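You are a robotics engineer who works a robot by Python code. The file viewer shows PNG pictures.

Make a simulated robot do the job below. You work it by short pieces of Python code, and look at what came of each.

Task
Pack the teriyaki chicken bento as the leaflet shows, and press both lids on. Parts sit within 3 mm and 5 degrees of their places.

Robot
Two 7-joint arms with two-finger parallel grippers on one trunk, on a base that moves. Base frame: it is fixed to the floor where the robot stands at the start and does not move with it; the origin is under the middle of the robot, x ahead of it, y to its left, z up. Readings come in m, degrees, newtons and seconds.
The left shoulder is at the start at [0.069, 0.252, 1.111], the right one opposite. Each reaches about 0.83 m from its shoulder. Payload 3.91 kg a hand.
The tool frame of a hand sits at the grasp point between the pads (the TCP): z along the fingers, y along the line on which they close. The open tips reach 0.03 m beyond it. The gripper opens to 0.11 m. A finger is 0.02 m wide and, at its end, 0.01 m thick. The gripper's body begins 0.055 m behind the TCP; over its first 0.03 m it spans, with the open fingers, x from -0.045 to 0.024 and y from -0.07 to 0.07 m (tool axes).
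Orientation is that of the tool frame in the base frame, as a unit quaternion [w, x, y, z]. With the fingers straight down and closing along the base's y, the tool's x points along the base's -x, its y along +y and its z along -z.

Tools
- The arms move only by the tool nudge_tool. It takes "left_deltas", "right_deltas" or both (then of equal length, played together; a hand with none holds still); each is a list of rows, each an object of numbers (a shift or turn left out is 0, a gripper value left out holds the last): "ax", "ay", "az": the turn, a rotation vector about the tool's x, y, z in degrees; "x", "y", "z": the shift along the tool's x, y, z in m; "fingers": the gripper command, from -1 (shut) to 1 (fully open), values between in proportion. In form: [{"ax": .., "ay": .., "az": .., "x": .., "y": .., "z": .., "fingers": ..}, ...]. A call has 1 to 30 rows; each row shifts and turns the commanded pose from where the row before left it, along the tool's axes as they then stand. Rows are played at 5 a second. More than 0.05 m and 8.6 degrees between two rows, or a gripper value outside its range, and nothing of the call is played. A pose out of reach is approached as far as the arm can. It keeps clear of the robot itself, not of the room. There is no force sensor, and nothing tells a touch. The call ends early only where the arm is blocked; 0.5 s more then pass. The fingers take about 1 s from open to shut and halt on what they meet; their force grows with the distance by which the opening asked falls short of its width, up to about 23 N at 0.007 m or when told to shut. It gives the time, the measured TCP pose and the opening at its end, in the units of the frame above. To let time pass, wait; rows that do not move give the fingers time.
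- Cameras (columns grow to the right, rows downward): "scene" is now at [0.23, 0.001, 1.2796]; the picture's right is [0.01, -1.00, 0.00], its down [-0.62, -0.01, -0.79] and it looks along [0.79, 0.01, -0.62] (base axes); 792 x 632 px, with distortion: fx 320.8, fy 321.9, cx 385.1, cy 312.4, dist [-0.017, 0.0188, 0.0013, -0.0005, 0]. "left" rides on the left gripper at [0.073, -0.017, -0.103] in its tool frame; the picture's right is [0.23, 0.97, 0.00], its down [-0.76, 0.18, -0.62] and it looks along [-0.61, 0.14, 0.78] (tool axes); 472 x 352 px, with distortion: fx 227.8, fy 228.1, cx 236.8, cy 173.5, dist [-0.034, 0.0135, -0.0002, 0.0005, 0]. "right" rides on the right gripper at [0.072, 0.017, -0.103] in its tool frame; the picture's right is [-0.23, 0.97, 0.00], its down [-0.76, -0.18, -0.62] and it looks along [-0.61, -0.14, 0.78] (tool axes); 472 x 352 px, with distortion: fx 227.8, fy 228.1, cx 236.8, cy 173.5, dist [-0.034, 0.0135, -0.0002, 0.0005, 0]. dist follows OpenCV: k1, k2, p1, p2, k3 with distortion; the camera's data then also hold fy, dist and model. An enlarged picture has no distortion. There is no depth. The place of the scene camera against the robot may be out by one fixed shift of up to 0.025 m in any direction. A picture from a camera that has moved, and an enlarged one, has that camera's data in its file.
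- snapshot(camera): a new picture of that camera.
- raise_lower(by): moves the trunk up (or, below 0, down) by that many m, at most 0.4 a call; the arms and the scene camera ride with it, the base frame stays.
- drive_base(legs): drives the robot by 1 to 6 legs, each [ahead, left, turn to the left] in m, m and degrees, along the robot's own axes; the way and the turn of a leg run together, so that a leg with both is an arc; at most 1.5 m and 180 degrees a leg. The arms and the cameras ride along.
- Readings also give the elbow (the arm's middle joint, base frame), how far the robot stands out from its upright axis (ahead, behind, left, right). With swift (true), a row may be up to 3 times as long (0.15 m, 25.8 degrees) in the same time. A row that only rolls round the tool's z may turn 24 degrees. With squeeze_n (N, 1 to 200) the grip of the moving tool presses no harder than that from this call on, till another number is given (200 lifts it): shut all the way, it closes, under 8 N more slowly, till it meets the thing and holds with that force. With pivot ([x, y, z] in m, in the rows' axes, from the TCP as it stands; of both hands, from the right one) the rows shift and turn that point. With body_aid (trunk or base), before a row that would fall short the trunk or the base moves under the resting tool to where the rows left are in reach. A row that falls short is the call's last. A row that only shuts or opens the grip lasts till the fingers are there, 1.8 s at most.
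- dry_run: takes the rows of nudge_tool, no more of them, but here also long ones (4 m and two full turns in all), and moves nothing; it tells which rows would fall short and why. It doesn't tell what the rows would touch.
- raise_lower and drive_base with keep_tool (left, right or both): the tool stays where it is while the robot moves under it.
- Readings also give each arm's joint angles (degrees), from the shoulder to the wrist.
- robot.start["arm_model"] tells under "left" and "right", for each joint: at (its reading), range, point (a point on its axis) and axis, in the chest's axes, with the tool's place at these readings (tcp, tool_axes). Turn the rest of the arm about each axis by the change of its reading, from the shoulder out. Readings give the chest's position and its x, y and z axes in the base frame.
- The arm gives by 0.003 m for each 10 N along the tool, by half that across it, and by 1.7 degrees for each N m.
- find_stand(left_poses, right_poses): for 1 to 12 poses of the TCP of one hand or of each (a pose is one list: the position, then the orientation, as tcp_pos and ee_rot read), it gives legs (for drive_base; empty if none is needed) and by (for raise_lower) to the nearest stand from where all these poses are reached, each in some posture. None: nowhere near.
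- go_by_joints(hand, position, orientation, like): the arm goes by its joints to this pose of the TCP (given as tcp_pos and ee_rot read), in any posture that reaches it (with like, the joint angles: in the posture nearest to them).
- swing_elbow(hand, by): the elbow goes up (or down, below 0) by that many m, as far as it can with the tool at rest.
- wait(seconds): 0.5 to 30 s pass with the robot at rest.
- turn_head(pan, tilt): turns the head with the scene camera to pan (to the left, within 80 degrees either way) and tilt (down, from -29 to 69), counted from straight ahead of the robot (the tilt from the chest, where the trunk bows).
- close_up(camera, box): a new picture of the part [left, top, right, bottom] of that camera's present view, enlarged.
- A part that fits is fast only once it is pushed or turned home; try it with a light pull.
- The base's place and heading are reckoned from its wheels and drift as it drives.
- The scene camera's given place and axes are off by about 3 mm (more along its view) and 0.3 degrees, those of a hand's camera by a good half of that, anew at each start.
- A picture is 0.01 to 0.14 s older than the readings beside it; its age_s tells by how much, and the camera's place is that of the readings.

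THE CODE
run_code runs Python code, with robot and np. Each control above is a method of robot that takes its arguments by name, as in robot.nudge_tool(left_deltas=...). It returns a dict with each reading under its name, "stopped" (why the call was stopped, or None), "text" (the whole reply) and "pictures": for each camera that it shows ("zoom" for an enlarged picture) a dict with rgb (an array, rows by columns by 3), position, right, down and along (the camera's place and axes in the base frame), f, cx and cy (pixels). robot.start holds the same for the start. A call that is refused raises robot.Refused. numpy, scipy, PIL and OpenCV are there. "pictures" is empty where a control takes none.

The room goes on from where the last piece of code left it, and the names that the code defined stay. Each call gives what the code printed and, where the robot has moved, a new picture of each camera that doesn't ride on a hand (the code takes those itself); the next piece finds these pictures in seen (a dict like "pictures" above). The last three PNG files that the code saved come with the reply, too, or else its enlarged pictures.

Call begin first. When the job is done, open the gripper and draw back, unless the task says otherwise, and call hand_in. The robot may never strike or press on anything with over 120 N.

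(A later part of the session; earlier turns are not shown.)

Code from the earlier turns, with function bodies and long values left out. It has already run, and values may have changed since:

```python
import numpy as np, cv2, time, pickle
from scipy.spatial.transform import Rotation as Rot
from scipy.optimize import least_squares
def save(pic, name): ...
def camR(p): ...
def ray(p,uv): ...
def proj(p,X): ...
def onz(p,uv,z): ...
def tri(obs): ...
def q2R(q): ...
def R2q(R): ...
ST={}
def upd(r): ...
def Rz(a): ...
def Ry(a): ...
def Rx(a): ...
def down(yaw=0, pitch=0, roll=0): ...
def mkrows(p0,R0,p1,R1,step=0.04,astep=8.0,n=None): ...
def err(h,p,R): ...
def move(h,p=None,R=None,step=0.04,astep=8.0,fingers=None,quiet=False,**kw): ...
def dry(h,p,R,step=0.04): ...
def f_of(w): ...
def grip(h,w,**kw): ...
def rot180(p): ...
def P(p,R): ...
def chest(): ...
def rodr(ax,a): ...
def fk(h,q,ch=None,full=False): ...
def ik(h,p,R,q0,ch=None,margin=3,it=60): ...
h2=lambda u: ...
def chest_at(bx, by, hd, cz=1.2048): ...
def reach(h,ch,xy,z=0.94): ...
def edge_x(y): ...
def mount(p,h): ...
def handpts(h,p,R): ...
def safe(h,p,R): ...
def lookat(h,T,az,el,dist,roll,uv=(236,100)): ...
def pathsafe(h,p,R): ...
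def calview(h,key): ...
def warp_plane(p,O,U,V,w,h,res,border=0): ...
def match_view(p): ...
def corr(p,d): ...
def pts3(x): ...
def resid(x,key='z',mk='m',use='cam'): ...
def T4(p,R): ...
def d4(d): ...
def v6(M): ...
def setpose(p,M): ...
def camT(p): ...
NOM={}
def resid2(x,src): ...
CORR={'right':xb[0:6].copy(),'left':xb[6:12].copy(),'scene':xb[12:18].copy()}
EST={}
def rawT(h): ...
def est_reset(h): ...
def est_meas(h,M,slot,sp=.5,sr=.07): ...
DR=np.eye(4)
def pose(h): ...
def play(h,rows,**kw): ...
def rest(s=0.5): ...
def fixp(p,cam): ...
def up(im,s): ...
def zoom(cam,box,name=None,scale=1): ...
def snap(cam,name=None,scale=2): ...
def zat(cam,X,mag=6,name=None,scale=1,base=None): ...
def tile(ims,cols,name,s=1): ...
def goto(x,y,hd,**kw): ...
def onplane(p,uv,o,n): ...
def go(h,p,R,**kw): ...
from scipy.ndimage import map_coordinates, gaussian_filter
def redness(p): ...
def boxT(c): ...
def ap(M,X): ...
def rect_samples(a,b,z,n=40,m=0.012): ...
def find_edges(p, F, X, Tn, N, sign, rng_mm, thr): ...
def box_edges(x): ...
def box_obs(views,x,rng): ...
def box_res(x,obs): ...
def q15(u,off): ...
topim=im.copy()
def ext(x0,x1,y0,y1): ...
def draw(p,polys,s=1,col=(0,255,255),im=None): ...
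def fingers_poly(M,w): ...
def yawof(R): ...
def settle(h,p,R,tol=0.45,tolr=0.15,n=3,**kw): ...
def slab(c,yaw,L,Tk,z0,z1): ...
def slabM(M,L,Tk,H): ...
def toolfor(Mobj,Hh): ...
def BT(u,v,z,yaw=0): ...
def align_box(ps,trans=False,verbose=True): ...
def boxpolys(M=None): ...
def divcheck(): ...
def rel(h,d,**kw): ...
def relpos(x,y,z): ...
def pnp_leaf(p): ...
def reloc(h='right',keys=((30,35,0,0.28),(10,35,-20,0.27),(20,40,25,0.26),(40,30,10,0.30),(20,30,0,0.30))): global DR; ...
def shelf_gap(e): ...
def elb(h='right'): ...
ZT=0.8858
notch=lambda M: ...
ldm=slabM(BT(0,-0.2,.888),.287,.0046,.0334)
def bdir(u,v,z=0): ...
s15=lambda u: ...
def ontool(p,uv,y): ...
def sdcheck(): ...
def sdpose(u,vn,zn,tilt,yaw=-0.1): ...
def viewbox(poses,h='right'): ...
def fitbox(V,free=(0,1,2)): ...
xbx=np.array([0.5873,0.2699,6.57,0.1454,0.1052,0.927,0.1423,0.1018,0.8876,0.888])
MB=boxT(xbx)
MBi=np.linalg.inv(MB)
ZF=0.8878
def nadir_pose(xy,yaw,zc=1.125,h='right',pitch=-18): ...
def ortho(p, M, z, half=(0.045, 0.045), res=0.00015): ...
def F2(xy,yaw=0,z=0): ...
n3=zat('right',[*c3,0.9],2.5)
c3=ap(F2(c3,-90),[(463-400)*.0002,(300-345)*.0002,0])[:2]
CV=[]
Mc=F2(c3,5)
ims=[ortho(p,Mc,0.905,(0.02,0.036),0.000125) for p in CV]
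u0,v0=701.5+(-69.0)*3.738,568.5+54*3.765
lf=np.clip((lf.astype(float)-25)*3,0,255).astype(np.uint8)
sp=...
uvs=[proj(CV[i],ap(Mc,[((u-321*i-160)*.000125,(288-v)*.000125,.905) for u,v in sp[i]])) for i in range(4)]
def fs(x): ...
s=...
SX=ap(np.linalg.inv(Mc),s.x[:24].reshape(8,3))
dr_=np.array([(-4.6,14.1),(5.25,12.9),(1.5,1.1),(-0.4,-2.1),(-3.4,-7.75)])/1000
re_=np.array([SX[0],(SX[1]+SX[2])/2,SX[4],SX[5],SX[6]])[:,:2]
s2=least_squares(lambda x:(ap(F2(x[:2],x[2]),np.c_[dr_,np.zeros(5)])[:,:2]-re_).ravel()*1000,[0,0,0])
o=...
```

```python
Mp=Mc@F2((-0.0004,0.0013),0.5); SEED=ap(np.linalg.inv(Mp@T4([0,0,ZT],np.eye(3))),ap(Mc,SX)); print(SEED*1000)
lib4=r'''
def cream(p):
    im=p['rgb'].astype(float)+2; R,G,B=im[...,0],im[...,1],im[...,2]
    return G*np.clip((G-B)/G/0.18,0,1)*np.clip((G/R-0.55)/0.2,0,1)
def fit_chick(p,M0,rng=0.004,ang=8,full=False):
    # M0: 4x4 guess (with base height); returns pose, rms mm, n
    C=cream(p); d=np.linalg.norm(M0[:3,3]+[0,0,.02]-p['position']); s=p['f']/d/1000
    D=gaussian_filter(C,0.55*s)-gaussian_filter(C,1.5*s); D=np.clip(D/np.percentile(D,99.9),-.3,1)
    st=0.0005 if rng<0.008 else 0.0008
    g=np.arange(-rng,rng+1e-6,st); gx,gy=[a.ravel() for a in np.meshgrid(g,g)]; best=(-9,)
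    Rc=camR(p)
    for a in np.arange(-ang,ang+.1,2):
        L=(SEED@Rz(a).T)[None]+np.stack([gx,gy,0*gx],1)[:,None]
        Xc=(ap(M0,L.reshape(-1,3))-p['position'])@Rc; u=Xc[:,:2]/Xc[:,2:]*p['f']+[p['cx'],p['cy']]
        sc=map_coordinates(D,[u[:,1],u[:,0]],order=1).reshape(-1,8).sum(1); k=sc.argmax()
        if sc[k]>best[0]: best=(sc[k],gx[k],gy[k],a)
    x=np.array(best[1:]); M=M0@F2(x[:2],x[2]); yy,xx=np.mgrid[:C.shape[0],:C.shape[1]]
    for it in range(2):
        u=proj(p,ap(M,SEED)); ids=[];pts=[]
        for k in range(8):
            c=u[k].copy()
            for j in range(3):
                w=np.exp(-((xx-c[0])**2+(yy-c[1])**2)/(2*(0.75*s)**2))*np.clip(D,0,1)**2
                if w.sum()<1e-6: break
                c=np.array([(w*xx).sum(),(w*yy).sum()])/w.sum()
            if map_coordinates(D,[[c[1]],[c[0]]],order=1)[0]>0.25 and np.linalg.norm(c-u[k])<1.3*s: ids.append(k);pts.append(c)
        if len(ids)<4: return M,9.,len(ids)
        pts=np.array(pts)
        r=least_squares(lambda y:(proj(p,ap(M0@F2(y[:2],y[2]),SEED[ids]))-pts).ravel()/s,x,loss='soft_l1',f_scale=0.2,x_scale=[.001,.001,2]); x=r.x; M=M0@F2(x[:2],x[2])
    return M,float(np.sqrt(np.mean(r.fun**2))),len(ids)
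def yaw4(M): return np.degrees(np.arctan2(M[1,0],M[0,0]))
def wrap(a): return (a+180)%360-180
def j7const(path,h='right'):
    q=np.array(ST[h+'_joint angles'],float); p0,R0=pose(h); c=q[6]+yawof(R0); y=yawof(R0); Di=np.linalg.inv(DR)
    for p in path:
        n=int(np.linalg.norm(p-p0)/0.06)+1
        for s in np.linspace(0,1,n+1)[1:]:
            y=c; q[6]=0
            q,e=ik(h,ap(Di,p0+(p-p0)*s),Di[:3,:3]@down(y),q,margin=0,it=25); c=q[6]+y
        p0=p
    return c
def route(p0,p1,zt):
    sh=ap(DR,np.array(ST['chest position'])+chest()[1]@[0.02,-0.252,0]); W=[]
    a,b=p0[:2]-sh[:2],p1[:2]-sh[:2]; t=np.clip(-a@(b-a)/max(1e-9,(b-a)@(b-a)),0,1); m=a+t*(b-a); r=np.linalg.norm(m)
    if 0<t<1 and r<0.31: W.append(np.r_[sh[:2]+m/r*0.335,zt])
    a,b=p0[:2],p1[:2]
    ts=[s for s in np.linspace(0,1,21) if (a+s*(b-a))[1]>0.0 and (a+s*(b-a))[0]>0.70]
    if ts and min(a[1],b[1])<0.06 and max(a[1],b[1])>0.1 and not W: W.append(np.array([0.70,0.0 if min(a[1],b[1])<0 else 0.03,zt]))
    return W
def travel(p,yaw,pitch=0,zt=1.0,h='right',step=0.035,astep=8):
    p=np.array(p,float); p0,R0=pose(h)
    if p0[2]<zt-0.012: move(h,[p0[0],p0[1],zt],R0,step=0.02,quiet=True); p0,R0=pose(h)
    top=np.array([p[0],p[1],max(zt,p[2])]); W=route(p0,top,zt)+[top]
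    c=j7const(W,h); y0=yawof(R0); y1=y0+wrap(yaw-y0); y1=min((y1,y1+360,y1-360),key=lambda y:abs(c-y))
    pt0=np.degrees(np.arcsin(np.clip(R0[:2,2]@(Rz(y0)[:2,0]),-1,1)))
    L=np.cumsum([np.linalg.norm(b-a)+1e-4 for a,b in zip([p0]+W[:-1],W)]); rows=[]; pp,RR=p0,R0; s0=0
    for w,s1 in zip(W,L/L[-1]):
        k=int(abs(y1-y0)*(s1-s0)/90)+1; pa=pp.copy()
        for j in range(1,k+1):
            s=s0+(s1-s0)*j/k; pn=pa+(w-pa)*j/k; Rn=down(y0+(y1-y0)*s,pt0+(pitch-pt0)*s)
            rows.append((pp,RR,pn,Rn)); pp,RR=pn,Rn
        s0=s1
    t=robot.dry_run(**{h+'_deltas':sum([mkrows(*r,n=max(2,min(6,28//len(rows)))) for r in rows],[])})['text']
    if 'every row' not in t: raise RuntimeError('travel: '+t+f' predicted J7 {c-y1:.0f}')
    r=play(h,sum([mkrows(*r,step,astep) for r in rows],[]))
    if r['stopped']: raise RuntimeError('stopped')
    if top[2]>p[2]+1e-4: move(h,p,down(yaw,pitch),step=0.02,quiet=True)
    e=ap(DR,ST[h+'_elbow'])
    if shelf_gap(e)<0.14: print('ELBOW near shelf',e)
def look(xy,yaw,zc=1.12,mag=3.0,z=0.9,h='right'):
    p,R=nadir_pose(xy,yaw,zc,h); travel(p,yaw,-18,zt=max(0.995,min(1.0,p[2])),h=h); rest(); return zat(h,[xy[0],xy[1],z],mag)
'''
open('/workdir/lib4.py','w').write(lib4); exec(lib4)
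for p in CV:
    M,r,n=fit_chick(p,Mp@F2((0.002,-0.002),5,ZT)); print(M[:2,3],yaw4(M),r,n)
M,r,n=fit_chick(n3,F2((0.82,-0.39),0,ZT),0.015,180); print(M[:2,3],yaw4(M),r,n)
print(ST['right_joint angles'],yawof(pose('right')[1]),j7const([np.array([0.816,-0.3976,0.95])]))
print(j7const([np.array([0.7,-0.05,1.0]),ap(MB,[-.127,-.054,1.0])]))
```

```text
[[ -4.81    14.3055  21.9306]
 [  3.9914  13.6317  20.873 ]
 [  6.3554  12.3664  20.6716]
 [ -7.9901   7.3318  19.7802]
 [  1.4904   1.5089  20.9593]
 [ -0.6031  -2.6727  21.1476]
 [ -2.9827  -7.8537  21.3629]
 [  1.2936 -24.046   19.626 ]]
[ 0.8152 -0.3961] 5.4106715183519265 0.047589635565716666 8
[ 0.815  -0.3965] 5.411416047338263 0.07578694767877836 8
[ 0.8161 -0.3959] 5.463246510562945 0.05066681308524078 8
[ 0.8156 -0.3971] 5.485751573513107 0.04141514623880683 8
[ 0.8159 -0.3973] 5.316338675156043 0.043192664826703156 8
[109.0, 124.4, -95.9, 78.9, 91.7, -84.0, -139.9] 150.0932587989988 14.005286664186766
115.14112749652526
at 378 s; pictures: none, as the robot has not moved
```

```python
lib5=r'''
def setz(M,z): M=M.copy(); M[2,3]=z; return M
def flat(M,z): return F2(M[:2,3],yaw4(M),z)
def find_chick(xy,yaw=20):
    p=look(xy,yaw,mag=2.5); M,r,n=fit_chick(p,F2(xy,0,ZT),0.022,180); print('chick',M[:2,3],round(yaw4(M),1),round(r,2),n); return M,p
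def approach(M,fit,flip,w,zg,zh=0.962,mag=3.3,off=(0,0),zb=None):
    zb=ZT if zb is None else zb
    yw=lambda M:yaw4(M)+(0 if flip else 180)
    grip('right',w)
    c=ap(M,[off[0],off[1],0]); travel([c[0],c[1],zh],yw(M)); rest()
    p=zat('right',M[:3,3]+[0,0,.015],mag); M,r,n=fit(p,M); print(' hover',M[:2,3],round(yaw4(M),1),round(r,2),n)
    if r>0.5: raise RuntimeError('bad fit')
    c=ap(M,[off[0],off[1],0]); move('right',[c[0],c[1],zh-0.005],down(yw(M)),quiet=True); move('right',[c[0],c[1],zg+0.004],down(yw(M)),step=0.008,quiet=True); rest()
    p=zat('right',M[:3,3]+[0,0,.015],mag); M,r,n=fit(p,M); c=ap(M,[off[0],off[1],0])
    move('right',[c[0],c[1],zg],down(yw(M)),step=0.004,quiet=True); rest()
    p=zat('right',M[:3,3]+[0,0,.015],mag); M,r,n=fit(p,M); H=np.linalg.inv(p['tcp'])@M
    print(' low',np.round(H[:3,3]*1000,1),round(wrap(yaw4(H)),1),round(r,2),n,ST['right_joint angles']); return M,p
def close_lift(M,fit,force=5,mag=3.3,lift=0.012):
    w=grip('right',0.0,squeeze_n=force); rest(0.6)
    p1=zat('right',M[:3,3]+[0,0,.015],mag); M1,r,n=fit(p1,M); H=np.linalg.inv(p1['tcp'])@M1
    print(' closed',ST['right_opening'],np.round(H[:3,3]*1000,1),round(wrap(yaw4(H)),1),round(r,2),n)
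    rel('right',[0,0,lift],step=0.004,quiet=True); rest(); H,p2=inhand(H,fit,mag); return H,p1,p2
def inhand(H,fit,mag=3.3):
    b=snap('right'); p=zat('right',(b['tcp']@H)[:3,3]+[0,0,.015],mag,base=b); M,r,n=fit(p,p['tcp']@H); H2=np.linalg.inv(p['tcp'])@M
    print(' held',ST['right_opening'],np.round(H2[:3,3]*1000,1),round(wrap(yaw4(H2)),1),round(r,2),n)
    if r>0.6: raise RuntimeError('bad in-hand fit')
    return H2,p
def place_pose(Mt,H):
    # level tool, object at Mt
    M=Mt@np.linalg.inv(H); R=down(yawof(M[:3,:3])); return Mt[:3,3]-R@H[:3,3],R
def hover(Mt,H,fit,dz=0.046,mag=3.3):
    p,R=place_pose(Mt,H); travel(p+[0,0,dz],yawof(R),zt=1.0); rest(); H,pic=inhand(H,fit,mag)
    p,R=place_pose(Mt,H); settle('right',p+[0,0,dz],R,tolr=0.5,n=2); return H,pic
def lower(Mt,H,fit,w,mag=3.3,press=0.0003,up_=0.055):
    p,R=place_pose(Mt,H); move('right',p+[0,0,0.005],R,step=0.008,quiet=True); settle('right',p+[0,0,0.005],R,tol=0.35,tolr=0.6,n=2)
    H,pic=inhand(H,fit,mag); p,R=place_pose(Mt,H)
    move('right',p-[0,0,press],R,step=0.002,quiet=True); rest()
    w0=ST['right_opening']; play('right',[dict(fingers=f_of(x)) for x in np.linspace(w0,w,5)[2:]]+[{}]*2); rest()
    pic=zat('right',Mt[:3,3]+[0,0,.015],mag); M,r,n=fit(pic,Mt); report(M,Mt,r,n,'released')
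    rel('right',[0,0,up_],step=0.008,quiet=True); rest(); pic2=zat('right',Mt[:3,3]+[0,0,.015],mag); M,r,n=fit(pic2,Mt); report(M,Mt,r,n,'after')
    return M,pic,pic2
def report(M,Mt,r,n,tag=''):
    d=ap(MBi,M[:3,3])-ap(MBi,Mt[:3,3]); print(' ',tag,'du,dv',np.round(d[:2]*1000,1),'dyaw',round(wrap(yaw4(M)-yaw4(Mt)),1),'rms',round(r,2),n,'open',ST['right_opening'])
'''
open('/workdir/lib5.py','w').write(lib5); exec(lib5)
CHT=[BT(u,-54.2,ZF,0) for u in(-127.2,-98.1,-69.0,-39.9,-10.8,18.3)]
M4,p=find_chick((0.815,-0.46),0)
```

```text
chick [ 0.8194 -0.4605] 115.9 0.04 8
at 384 s; pictures: scene, 894_zoom.png
```

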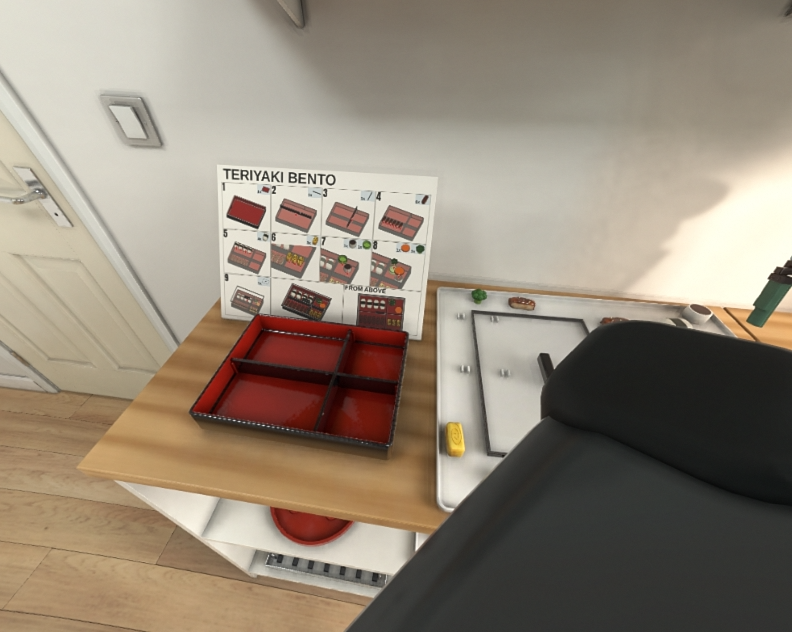

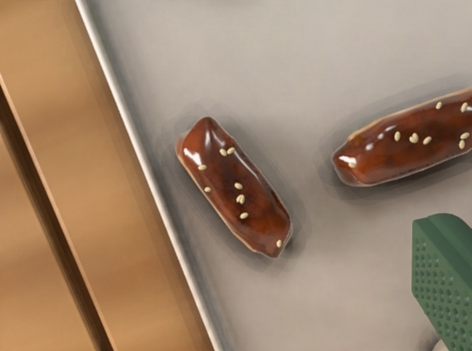

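```python
def foot(M,w,z,t=0.010,hw=0.0105,off=(0,0)):
    return [ap(setz(M,z),np.array([(-hw,s*w/2,0),(hw,s*w/2,0),(hw,s*(w/2+t),0),(-hw,s*(w/2+t),0),(-hw,s*w/2,0)])+[off[0],off[1],0]) for s in(1,-1)]
save(draw(p,foot(M4,0.065,0.892),2),'a.png')
```

```text
at 384 s; pictures: a.png
```

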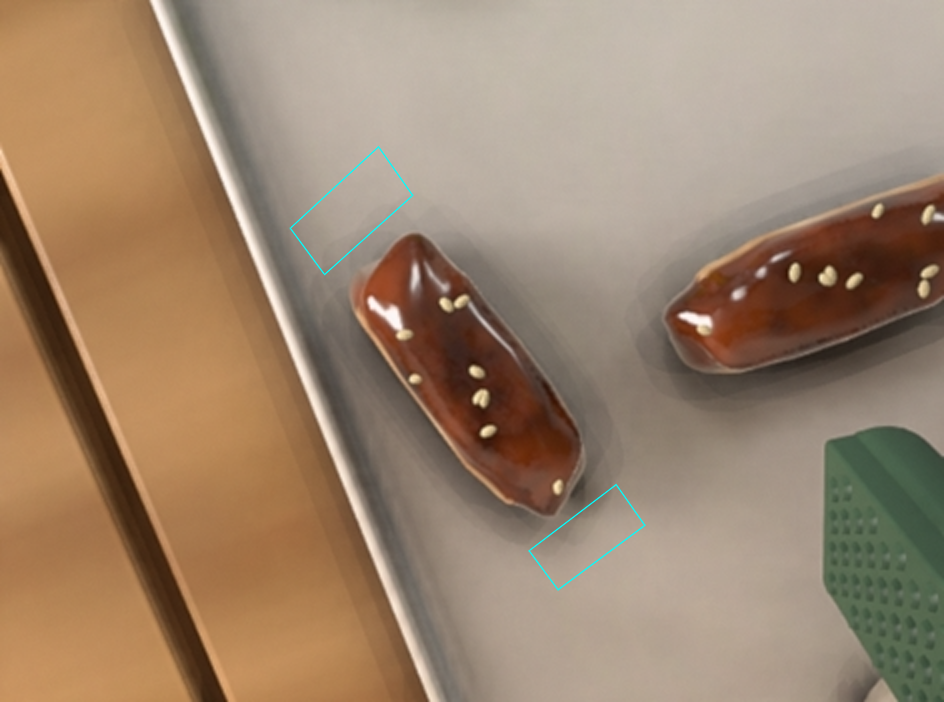

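```python
M,p0=approach(M4,fit_chick,False,0.065,0.920)
H,p1,p2=close_lift(M,fit_chick)
tile([p0,p1,p2],3,'a.png')
```

```text
hover [ 0.8195 -0.4608] 115.8 0.05 8
 low [-0.1 -0.4 34.5] 0.1 0.06 8 [115.3, 127.1, -105.8, 72.5, 90.2, -78.2, 66.0]
 closed 0.0572 [ 0.1  0.1 34.6] -0.3 0.06 8
 held 0.0572 [ 0.1  0.1 34.6] -0.2 0.06 8
at 395 s; pictures: scene, a.png
```

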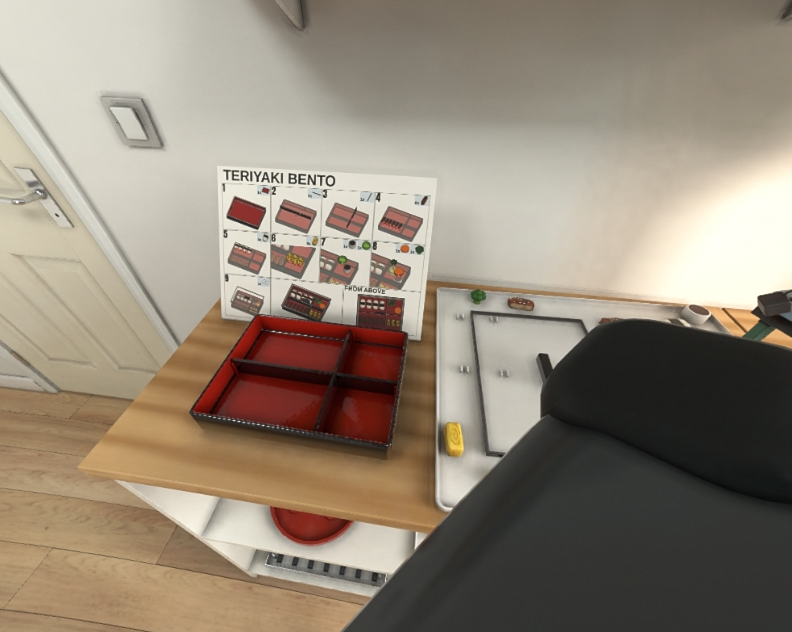

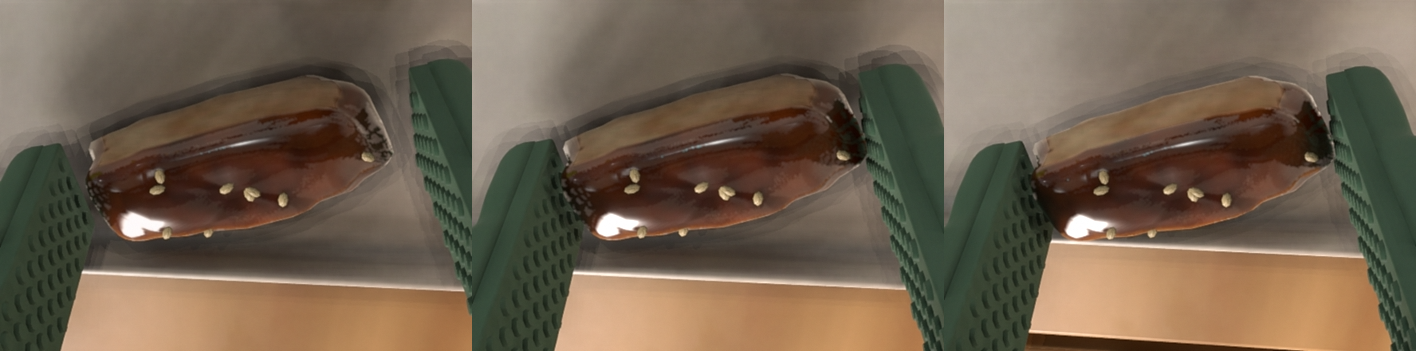

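```python
H,pic=hover(CHT[0],H,fit_chick); elb()
w=zoom('right',[118,60,354,236]); save(draw(w,boxpolys()+ldm+foot(CHT[0],0.064,ZF+.004),2),'a.png')
```

```text
held 0.0572 [ 0.4  0.4 34.6] -0.4 0.07 8
  settled right [0.5194 0.3904 0.9682] [ 0.1 -0.1 -0.2] [-0.07 -0.07  0.01] open 0.0572
  elbow [0.622 0.1   1.172] shelf gap 0.258 [106.0, 16.3, -90.3, 75.3, 86.5, -87.8, 18.7]
at 405 s; pictures: scene, a.png
```

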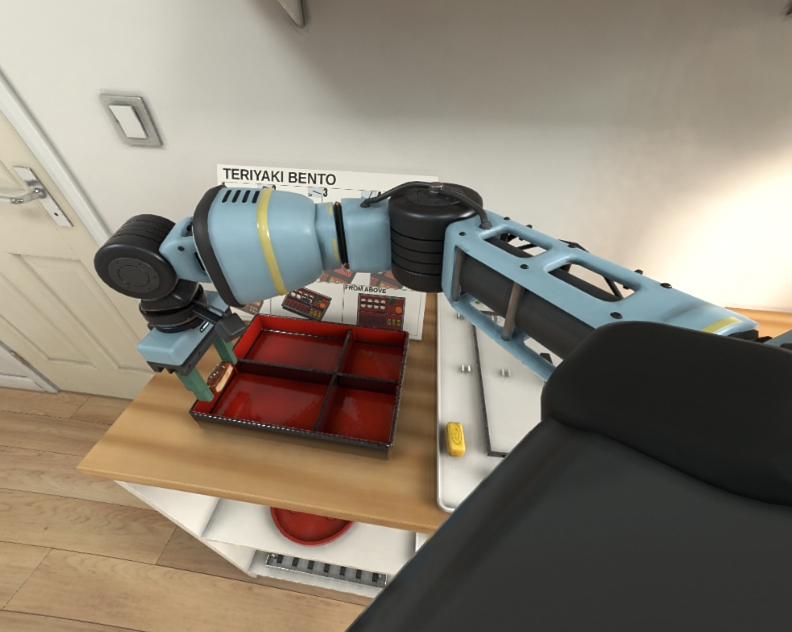

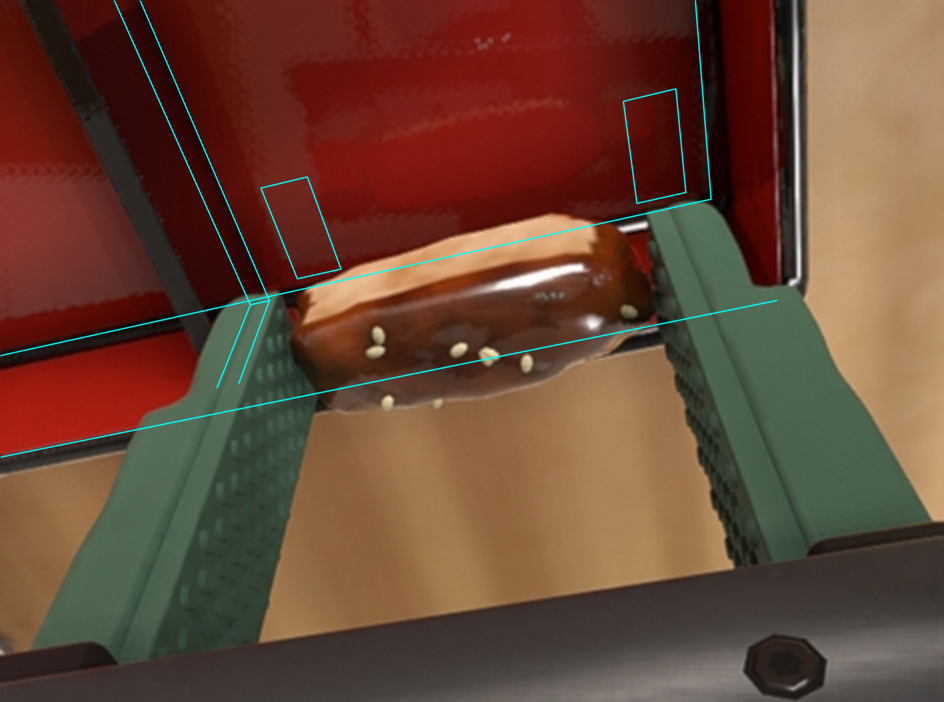

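```python
M,pa,pb=lower(CHT[0],H,fit_chick,0.064); tile([pa,pb],2,'a.png')
```

```text
settled right [0.5184 0.3925 0.9286] [-0.9  2.   1.2] [ 0.03  0.07 -0.04] open 0.0572
 held 0.0572 [ 0.3  0.4 34.6] -0.5 0.06 8
  released du,dv [0.5 1.2] dyaw 0.0 rms 0.14 8 open 0.0639
  after du,dv [0.9 1.7] dyaw -0.1 rms 0.1 8 open 0.0639
at 414 s; pictures: scene, a.png
```

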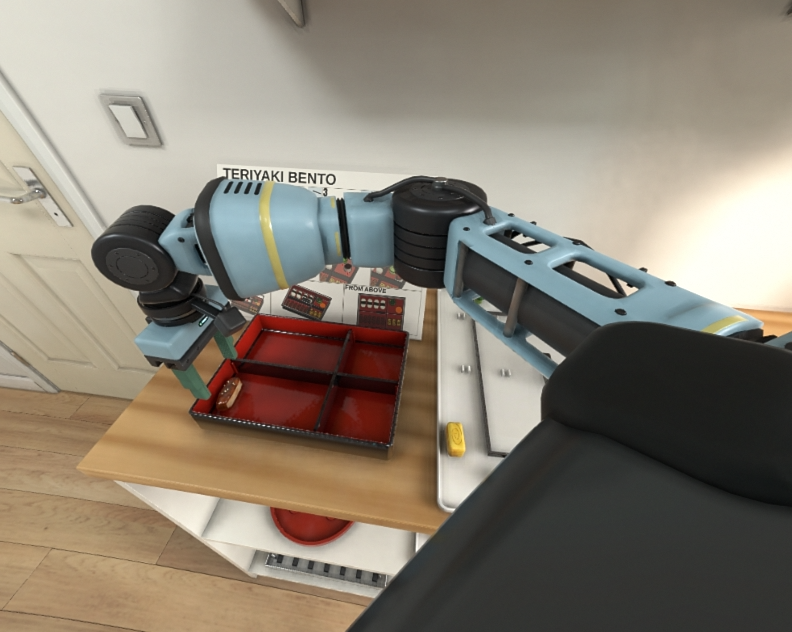

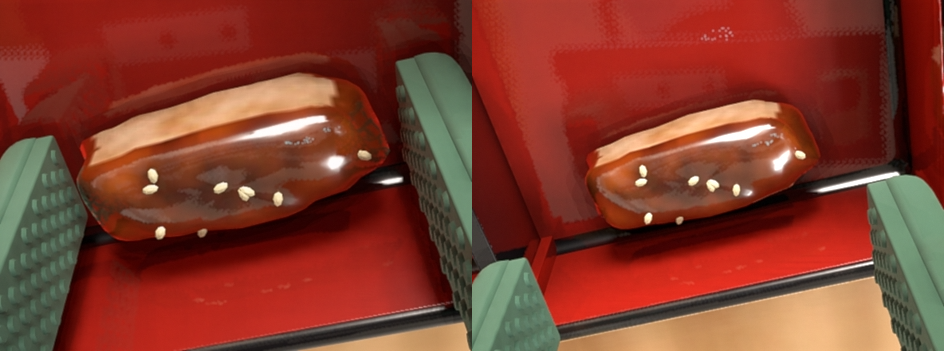

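```python
log=[];cum=np.zeros(3);Mref=M.copy()
for d in[(0,0,0),(1,0,0),(1,0,0),(-1,0,0),(-1,0,0),(0,1,0),(0,1,0),(0,-1,0),(0,-1,0),(0,0,-2),(0,0,-2),(0,0,2),(0,0,2),(.3,0,0),(.3,0,0),(-.6,0,0)]:
    rel('right',bdir(*d),quiet=True); cum+=d; r1=rawT('right'); rest(); r2=rawT('right')
    p=zat('right',Mref[:3,3]+[0,0,.015],3.3); Mm,r,n=fit_chick(p,Mref)
    tb=lambda X:np.round((ap(MBi,X)-ap(MBi,Mref[:3,3]))*1000-[0,0,89],1)
    tr_=p['tcp'][:3,3]-(Mm[:3,3]-Mref[:3,3])
    print(cum,'true',tb(tr_)[:2],'est',tb(p['tcp'][:3,3]),'r1',tb(ap(DR,r1[:3,3])),'r2',tb(ap(DR,r2[:3,3])),'cam',tb((DR@p['raw']@np.linalg.inv(NOM['right']))[:3,3]),ST['chest position'])
```

```text
[0. 0. 0.] true [ 0.3 -0.4] est [ 0.3 -0.3  0.1] r1 [ 0.  -0.4 -0.2] r2 [ 0.  -0.5 -0.3] cam [ 0.7 -0.1  0.7] [0.1658, -0.0083, 1.2028]
[1. 0. 0.] true [ 1.4 -0.2] est [ 1.4 -0.2  0.3] r1 [ 1.3 -0.2  0.7] r2 [1.3 0.  0.6] cam [ 2.3 -0.1  0.6] [0.1658, -0.0083, 1.2028]
[2. 0. 0.] true [ 2.5 -0. ] est [ 2.3 -0.1  0.3] r1 [1.7 0.2 0.4] r2 [1.8 0.2 0.3] cam [2.4 0.1 0.5] [0.1658, -0.0083, 1.2028]
[1. 0. 0.] true [ 1.8 -0.4] est [ 1.3 -0.3  0. ] r1 [ 1.2 -0.6 -0.8] r2 [ 1.2 -0.7 -0.8] cam [ 2.4 -0.8 -0.4] [0.1658, -0.0083, 1.2028]
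[0. 0. 0.] true [ 0.8 -0.6] est [ 0.3 -0.4  0. ] r1 [-0.  -1.  -0.1] r2 [-0.  -1.2 -0.1] cam [ 0.4 -0.1  0. ] [0.1658, -0.0083, 1.2028]
[0. 1. 0.] true [0.2 1.1] est [0.2 0.8 0.2] r1 [-0.7  0.7  1.1] r2 [-0.6  0.8  1.1] cam [ 1.3  2.4 -0.1] [0.1658, -0.0083, 1.2028]
[0. 2. 0.] true [1.1 2.3] est [0.6 1.9 0.3] r1 [1.7 1.6 0.4] r2 [1.8 1.6 0.3] cam [1.7 3.5 0.6] [0.1658, -0.0083, 1.2028]
[0. 1. 0.] true [0.3 1.1] est [0.4 0.8 0.4] r1 [-0.2  0.6  1.1] r2 [-0.2  0.7  1. ] cam [-0.2  0.8 -0.1] [0.1658, -0.0083, 1.2028]
[0. 0. 0.] true [ 0.7 -0. ] est [ 0.2 -0.1 -0. ] r1 [-0.4  0.1 -1.4] r2 [-0.4 -0.  -1.4] cam [ 0.1  1.  -0.7] [0.1658, -0.0083, 1.2028]
[ 0.  0. -2.] true [ 0.5 -0. ] est [ 0.2  0.1 -1.8] r1 [ 0.1  0.5 -0.9] r2 [ 0.1  0.4 -1.1] cam [-0.4  1.2 -1.7] [0.1658, -0.0083, 1.2028]
[ 0.  0. -4.] true [ 0.4 -0.2] est [ 0.3  0.  -3.8] r1 [ 0.3 -0.3 -3.6] r2 [ 1.5 -0.  -3.7] cam [-0.  -0.5 -4.4] [0.1651, -0.0093, 1.2045]
[ 0.  0. -2.] true [ 0.6 -0.1] est [ 0.4  0.2 -1.9] r1 [ 0.8  0.4 -2.4] r2 [ 0.8  0.5 -2.1] cam [ 0.9  1.  -1.8] [0.1651, -0.0093, 1.2045]
[0. 0. 0.] true [ 0.6 -0. ] est [0.6 0.2 0. ] r1 [ 1.7 -0.2 -0.2] r2 [ 1.7 -0.1 -0.3] cam [-0.7  0.7  0. ] [0.1651, -0.0093, 1.2045]
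[0.3 0.  0. ] true [ 0.6 -0. ] est [0.7 0.2 0. ] r1 [ 1.7 -0.1 -0.3] r2 [ 1.7 -0.1 -0.3] cam [-0.7  0.6 -0.1] [0.1651, -0.0093, 1.2045]
[0.6 0.  0. ] true [ 0.6 -0. ] est [0.9 0.2 0. ] r1 [ 1.7 -0.1 -0.3] r2 [ 1.7 -0.1 -0.3] cam [-0.7  0.6 -0.1] [0.1651, -0.0093, 1.2045]
[0. 0. 0.] true [ 0.6 -0.1] est [ 0.1  0.3 -0. ] r1 [ 1.7 -0.1 -0.3] r2 [ 1.7 -0.1 -0.3] cam [-0.7  0.6 -0.1] [0.1651, -0.0093, 1.2045]
at 429 s; pictures: scene, 1012_zoom.png, 1016_zoom.png, 1020_zoom.png
```

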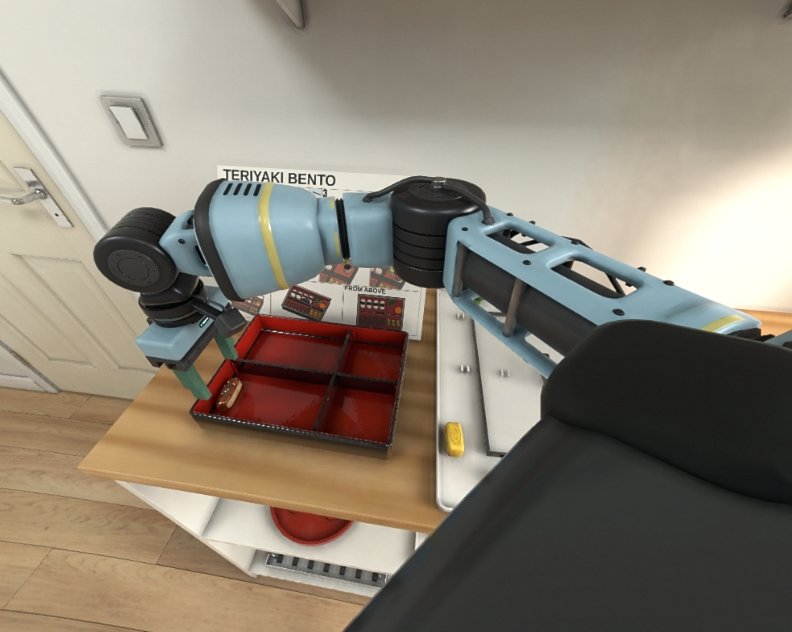

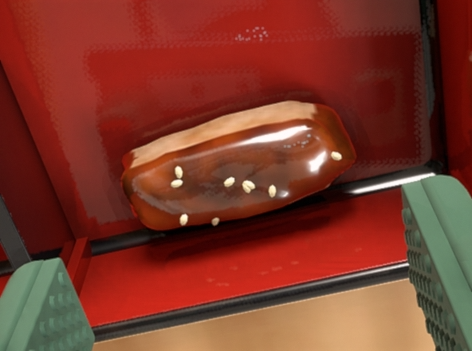

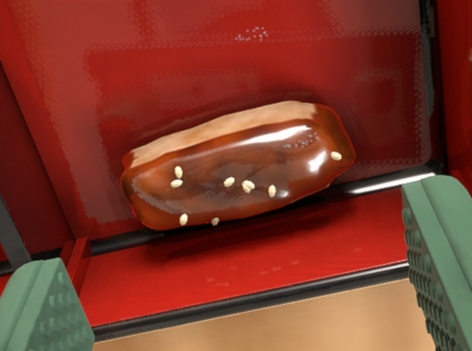

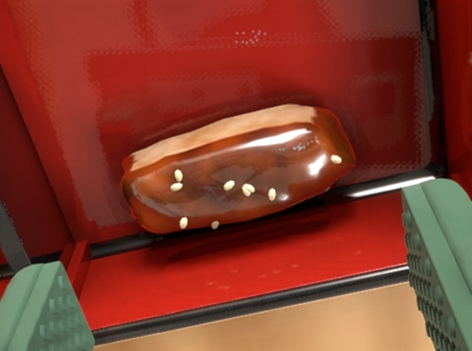

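```python
lib6=r'''
def est_reset(h):
    EST[h]=dict(T=rawT(h),vp=.7**2,vr=.08**2,last=[rawT(h)[:3,3].copy(),None])
def est_meas(h,M,slot,sp=.7,sr=.08):
    E=EST[h]; sp=.7; sr=.08 if slot==0 else .06
    L=E['last'][slot]
    if L is not None and np.linalg.norm(np.array(L)-M[:3,3])<0.00045: return
    E['last'][slot]=M[:3,3].copy()
    dp=M[:3,3]-E['T'][:3,3]; dr=Rot.from_matrix(M[:3,:3]@E['T'][:3,:3].T).as_rotvec()
    if np.linalg.norm(dp)*1000>4.6*np.sqrt(E['vp']+sp**2): E['vp']=9.; print('  (pose jump %.1f mm)'%(np.linalg.norm(dp)*1000))
    if np.degrees(np.linalg.norm(dr))>3.6*np.sqrt(E['vr']+sr**2): E['vr']=.3**2
    k=E['vp']/(E['vp']+sp**2);kr=E['vr']/(E['vr']+sr**2)
    E['T']=T4(E['T'][:3,3]+k*dp,Rot.from_rotvec(kr*dr).as_matrix()@E['T'][:3,:3]);E['vp']*=1-k;E['vr']*=1-kr
def play(h,rows,**kw):
    r=None
    for i in range(0,len(rows),30):
        part=rows[i:i+30]
        r=upd(robot.nudge_tool(**{h+'_deltas':part},**kw))
        E=EST[h];M=E['T'].copy();L=0;A=0
        for w in part:
            d=np.array([w.get(k,0) for k in('x','y','z')]+[np.radians(w.get(k,0)) for k in('ax','ay','az')]);M=M@d4(d);L+=np.linalg.norm(d[:3]);A+=np.degrees(np.linalg.norm(d[3:]))
        E['T']=M;E['vp']+=min(.6,.05+L*3+A*.01)**2;E['vr']+=min(.15,.02+L*1.+A*.004)**2
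        if r['stopped']:
            print('STOPPED',r['stopped']);est_reset(h);break
        est_meas(h,rawT(h),0)
    return r
def jiggle(h='right',n=2,d=0.0015):
    for i in range(n):
        for s in(1,-1): rel(h,[0,0,s*d],quiet=True); snap(h)
def divider_edges():
    # top edges of both dividers: (points, tangent, normal toward red)
    out=[]
    for s in(1,-1):
        for u in np.r_[np.linspace(-.13,.025,25),np.linspace(.055,.13,12)]: out.append(((u,s*.0023,ZF+.0334),(1,0,0),(0,s,0)))
        for v in np.r_[np.linspace(-.095,-.012,12),np.linspace(.012,.095,12)]: out.append(((.0397+s*.0023,v,ZF+.0334),(0,1,0),(s,0,0)))
    return [np.array(x,float) for x in zip(*out)]
def rim_obs(ps,rng):
    return [o for o in box_obs(ps,xbx,rng)]
def align_hand(ps,verbose=True):
    # small pose correction of a set of pictures (same camera pose) from the box's edges
    ps=[dict(p) for p in ps]; base=camT(ps[0]); d=np.zeros(6)
    for p in ps: p['F']=redness(p)
    for rng in(2.5,1.3):
        cur=[setpose(p,base@d4(d)) for p in ps]
        obs=box_obs(cur,xbx,rng); ids=[[c is o[0] for c in cur].index(True) for o in obs]
        def f(dd):
            cc=[setpose(p,base@d4(dd)) for p in ps]; r=box_res(xbx,[(cc[i],)+o[1:] for i,o in zip(ids,obs)])
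            r=np.sign(r)*np.sqrt(np.log1p((r/0.4)**2))*0.4
            return np.r_[r/0.3/np.sqrt(max(1,len(r)/8)),dd[:3]/0.0006,dd[3:]/0.0009]
        s=least_squares(f,d,x_scale=0.001); d=s.x
    return [setpose(p,base@d4(d)) for p in ps],len(s.fun)-6
def measure(targets,fit,yaws=(96.57,6.57),zc=1.125,center=None,mag=4):
    c=np.mean([t[:3,3] for t in targets],0) if center is None else center; out=[[] for t in targets]; pics=[]
    for yaw in yaws:
        look(c[:2],yaw,zc); jiggle(n=1); b=snap('right')
        wide=[zoom('right',[0,0,236,176]),zoom('right',[236,0,472,176])]; wa,n=align_hand(wide); pics.append(b)
        for i,t in enumerate(targets):
            p=zat('right',t[:3,3]+[0,0,.015],mag,base=b); pa=setpose(p,camT(wa[0]))
            M0,r0,n0=fit(p,t); M,r,n_=fit(pa,t)
            e=lambda M:np.r_[(ap(MBi,M[:3,3])-ap(MBi,t[:3,3]))[:2]*1000,wrap(yaw4(M)-yaw4(t))]
            out[i].append(e(M)); print(' yaw',round(yaw),'#',i,'by readings',np.round(e(M0),1),'by box edges',np.round(e(M),1),'rms',round(r,2),n_,n)
    return [np.mean(o,0) for o in out],pics
def lower(Mt,H,fit,w,mag=3.3,press=0.0003,up_=0.055):
    p,R=place_pose(Mt,H)
    for dz in(0.022,0.010,0.006,0.004):
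        p0,R0=pose('right'); move('right',p+[0,0,dz],R if dz>0.02 else R0,step=0.007,quiet=True); snap('right')
    H,pic=inhand(H,fit,mag); p,R=place_pose(Mt,H); Rn=pose('right')[1]; p=Mt[:3,3]-Rn@H[:3,3]
    move('right',p+[0,0,0.002],Rn,quiet=True); snap('right')
    move('right',p-[0,0,press],Rn,step=0.0012,quiet=True); rest()
    w0=ST['right_opening']; play('right',[dict(fingers=f_of(x)) for x in np.linspace(w0,w,5)[2:]]+[{}]*2); rest()
    pic=zat('right',Mt[:3,3]+[0,0,.015],mag); M,r,n=fit(pic,Mt); report(M,Mt,r,n,'released')
    rel('right',[0,0,up_],step=0.008,quiet=True); rest(); pic2=zat('right',Mt[:3,3]+[0,0,.015],mag); M,r,n=fit(pic2,Mt); report(M,Mt,r,n,'after')
    return M,pic,pic2
'''
open('/workdir/lib6.py','w').write(lib6); exec(lib6)
for h in('left','right'): EST[h]['last']=[rawT(h)[:3,3].copy(),None]
grip('right',0.11)
e,pics=measure(CHT[:1],fit_chick,yaws=(96.57,40,186.57)); print(e); tile(pics,3,'a.png')
```

```text
yaw 97 # 0 by readings [ 0.8  1.7 -0.3] by box edges [ 0.8  1.8 -0.3] rms 0.07 8 70
 yaw 40 # 0 by readings [ 1.3  2.3 -0.3] by box edges [ 1.3  1.7 -0.3] rms 0.06 8 44
 yaw 187 # 0 by readings [ 1.5  1.4 -0.5] by box edges [ 1.5  0.9 -0.5] rms 0.08 8 43
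[array([ 1.2066,  1.4638, -0.37  ])]
at 443 s; pictures: scene, a.png
```

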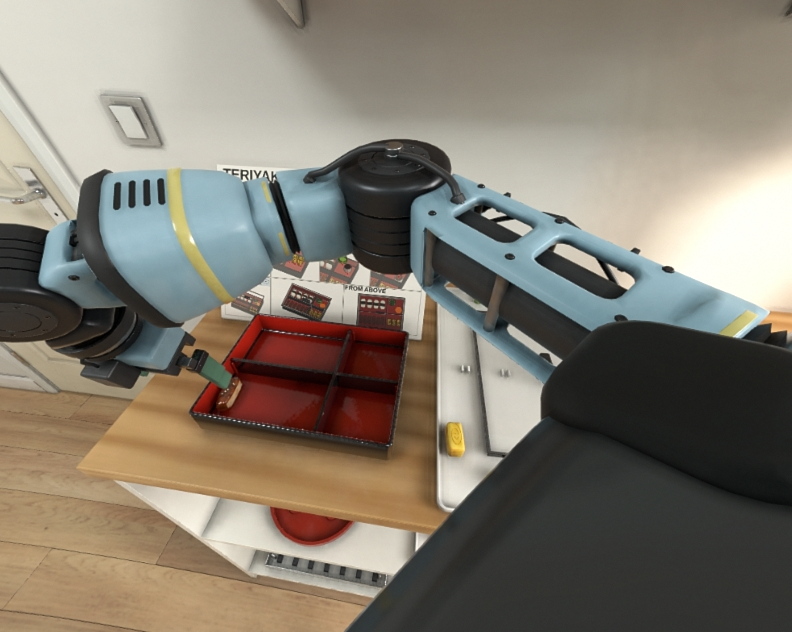

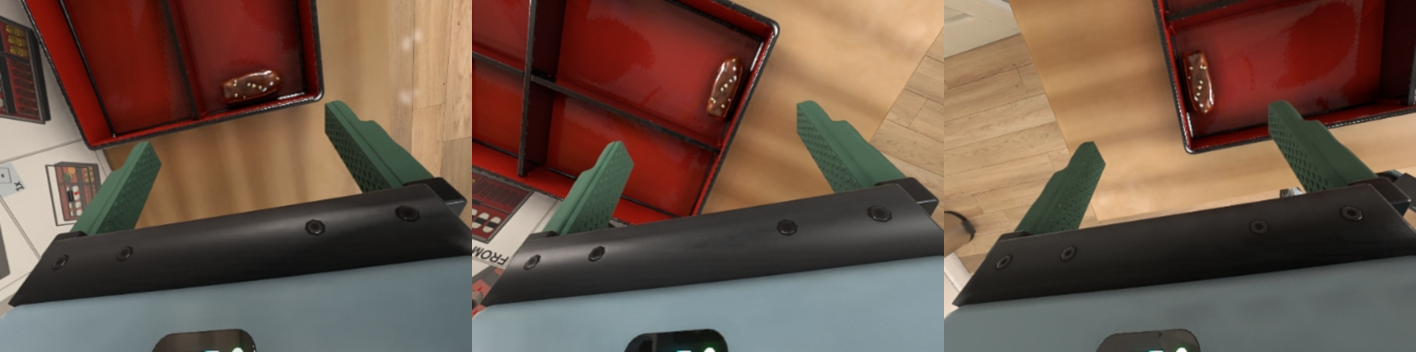

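```python
def adjust(Mt,fit,w,zg,flip=False,mag=3.3,force=5,bias=(0,0)):
    M,p0=approach(Mt,fit,flip,w,zg,zh=0.968,mag=mag)
    H,p1,p2=close_lift(M,fit,force,mag,lift=0.004)
    Mt2=Mt@F2(np.array(bias)/1000); p,R=place_pose(Mt2,H); move('right',p+[0,0,0.004],R,quiet=True); snap('right'); jiggle(n=1)
    H,pic=inhand(H,fit,mag); Rn=pose('right')[1]; p=Mt2[:3,3]-Rn@H[:3,3]
    move('right',p+[0,0,0.002],Rn,quiet=True); snap('right'); move('right',p-[0,0,0.0003],Rn,step=0.0012,quiet=True); rest()
    w0=ST['right_opening']; play('right',[dict(fingers=f_of(x)) for x in np.linspace(w0,w,5)[2:]]+[{}]*2); rest()
    pic=zat('right',Mt[:3,3]+[0,0,.015],mag); M,r,n=fit(pic,Mt); report(M,Mt,r,n,'released')
    rel('right',[0,0,0.055],step=0.008,quiet=True); rest(); pic2=zat('right',Mt[:3,3]+[0,0,.015],mag); M,r,n=fit(pic2,Mt); report(M,Mt,r,n,'after')
    return M,pic,pic2
M,pa,pb=adjust(CHT[0],fit_chick,0.064,0.922)
grip('right',0.11); M3,p=find_chick((0.8156,-0.3967),0); save(draw(p,foot(M3,0.065,0.892)),'a.png')
```

```text
hover [0.5211 0.3888] -83.4 0.07 8
 low [-0.2  0.6 33.7] 0.1 0.1 8 [101.8, 16.1, -92.0, 74.0, 83.3, -83.7, 17.7]
 closed 0.0576 [-0.2  0.1 33.8] 0.1 0.1 8
 held 0.0576 [-0.2  0.1 33.8] 0.2 0.1 8
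 held 0.0576 [-0.2  0.1 33.8] 0.2 0.09 8
  released du,dv [ 0.1 -0.1] dyaw -0.2 rms 0.08 8 open 0.0639
  after du,dv [0.6 0.8] dyaw -0.1 rms 0.08 8 open 0.0639
chick [ 0.8148 -0.3963] 5.3 0.03 8
at 472 s; pictures: scene, a.png
```

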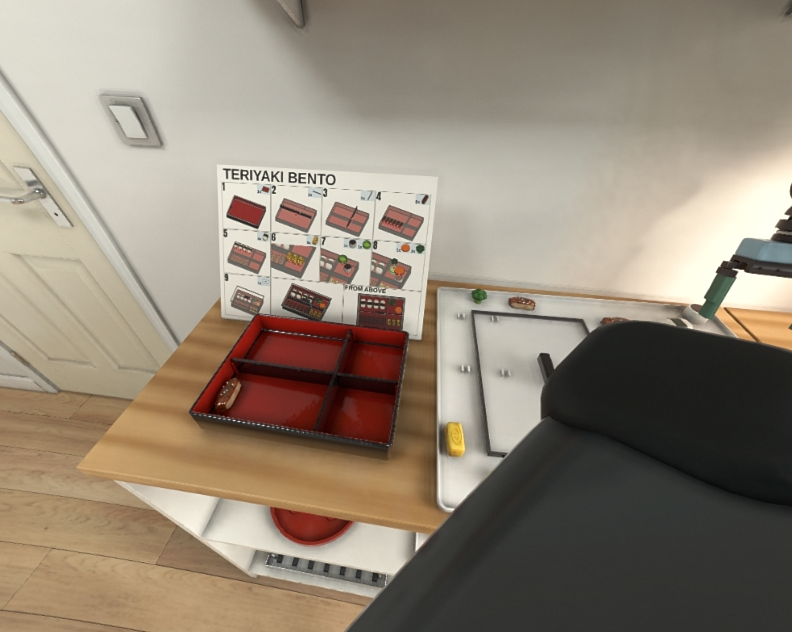

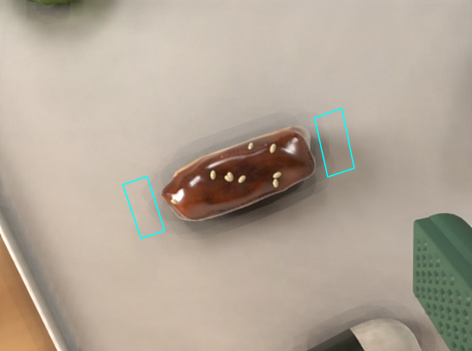

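```python
def pickplace(M,Mt,fit,flip,w_pick,zg,w_rel,force=5,mag=3.3,name='a.png'):
    M,p0=approach(M,fit,flip,w_pick,zg,mag=mag); H,p1,p2=close_lift(M,fit,force,mag)
    H,pic=hover(Mt,H,fit,mag=mag); Mf,pa,pb=lower(Mt,H,fit,w_rel,mag); tile([p2,pa,pb],3,name); return Mf
pickplace(M3,CHT[1],fit_chick,True,0.065,0.920,0.064); print(ST['right_joint angles'])
grip('right',0.11); M2,p=find_chick((0.893,-0.263),0); save(draw(p,foot(M2,0.065,0.892)),'b.png')
```

```text
hover [ 0.8154 -0.397 ] 5.5 0.07 8
 low [ 0.6  0.2 34.3] 179.8 0.09 8 [112.5, 127.0, -105.3, 84.9, 89.6, -76.6, 8.6]
 closed 0.0573 [ 0.5  0.2 34.3] 179.9 0.1 8
 held 0.0573 [ 0.5  0.2 34.3] 179.8 0.09 8
 held 0.0573 [ 0.4  0.3 34.3] 179.8 0.17 8
  settled right [0.5222 0.3607 0.9682] [0.3 0.1 0.1] [-0.31  0.11 -0.14] open 0.0573
 held 0.0573 [ 0.4  0.3 34.3] 179.8 0.15 8
  released du,dv [ 0.6 -0.9] dyaw -0.1 rms 0.14 8 open 0.0637
  after du,dv [ 0.2 -0.5] dyaw -0.2 rms 0.08 8 open 0.0637
[106.7, 21.8, -89.8, 84.5, 86.8, -88.7, -157.9]
STOPPED stopped in row 8 (right hand): the arm was blocked; the commanded pose is now the measured one
Traceback (most recent call last):
  File "code87", line 6, in <module>
    grip('right',0.11); M2,p=find_chick((0.893,-0.263),0); save(draw(p,foot(M2,0.065,0.892)),'b.png')
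                             ~~~~~~~~~~^^^^^^^^^^^^^^^^^^
RuntimeError: stopped
at 517 s; pictures: scene, a.png
```

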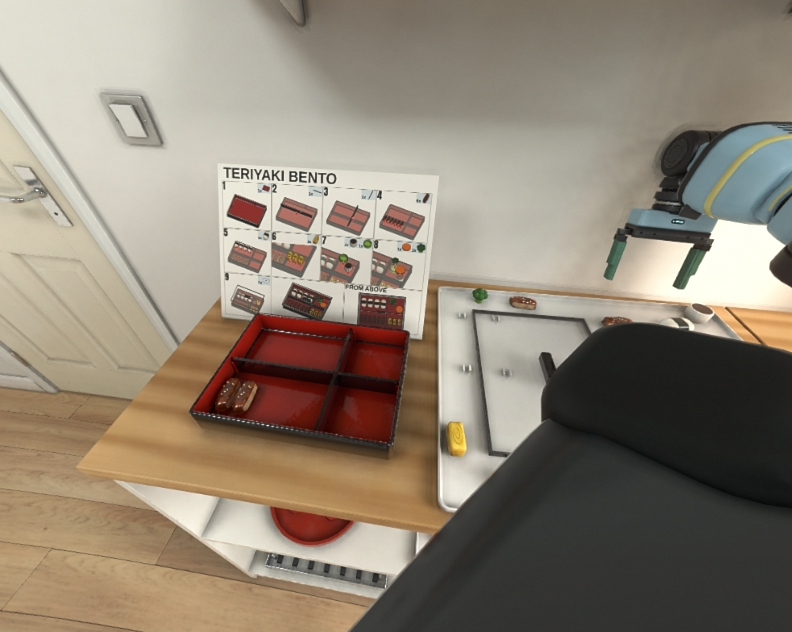

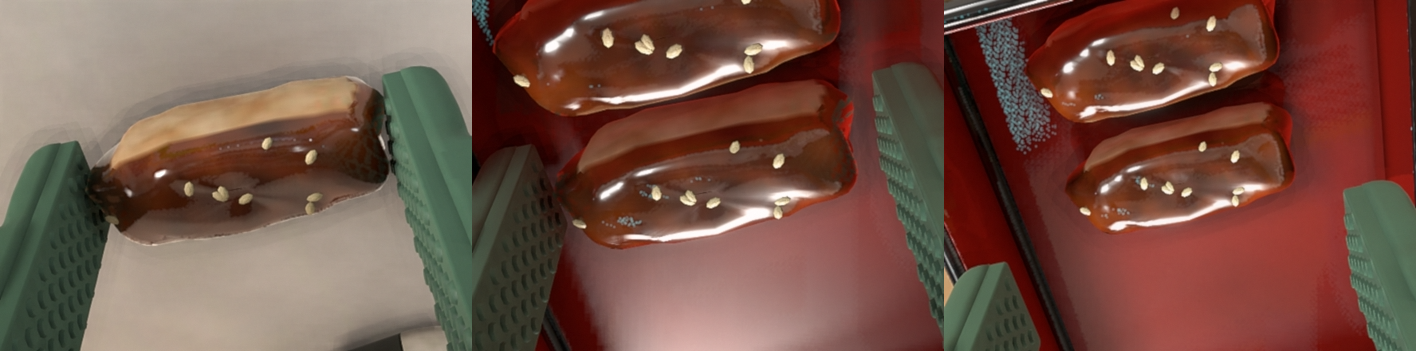

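```python
p,R=pose('right'); print(p,'wrist',p-0.19*R[:,2],'target',nadir_pose((0.893,-0.263),0,1.12)[0]); pt,Rt=nadir_pose((0.893,-0.263),0,1.12); print('target wrist',pt-0.19*Rt[:,2]); elb()
move('right',p+[-0.09,0,0],down(0,0),step=0.02,astep=4); rest()
b_=snap('right'); w=zoom('right',[118,60,354,236],'a.png')
```

```text
[ 0.9266 -0.2759  1.004 ] wrist [ 0.9859 -0.2742  1.1845] target [ 0.9289 -0.2802  1.0033]
target wrist [ 0.9876 -0.2802  1.184 ]
  elbow [ 0.676 -0.291  1.193] shelf gap 0.237 [101.5, 89.1, -83.7, 42.1, 94.1, -106.4, 7.1]
right at [ 0.8369 -0.2766  1.0038] err mm [ 0.2 -0.7 -0.2] deg [-0.19  0.19  0.11] open 0.1094
at 519 s; pictures: scene, a.png
```

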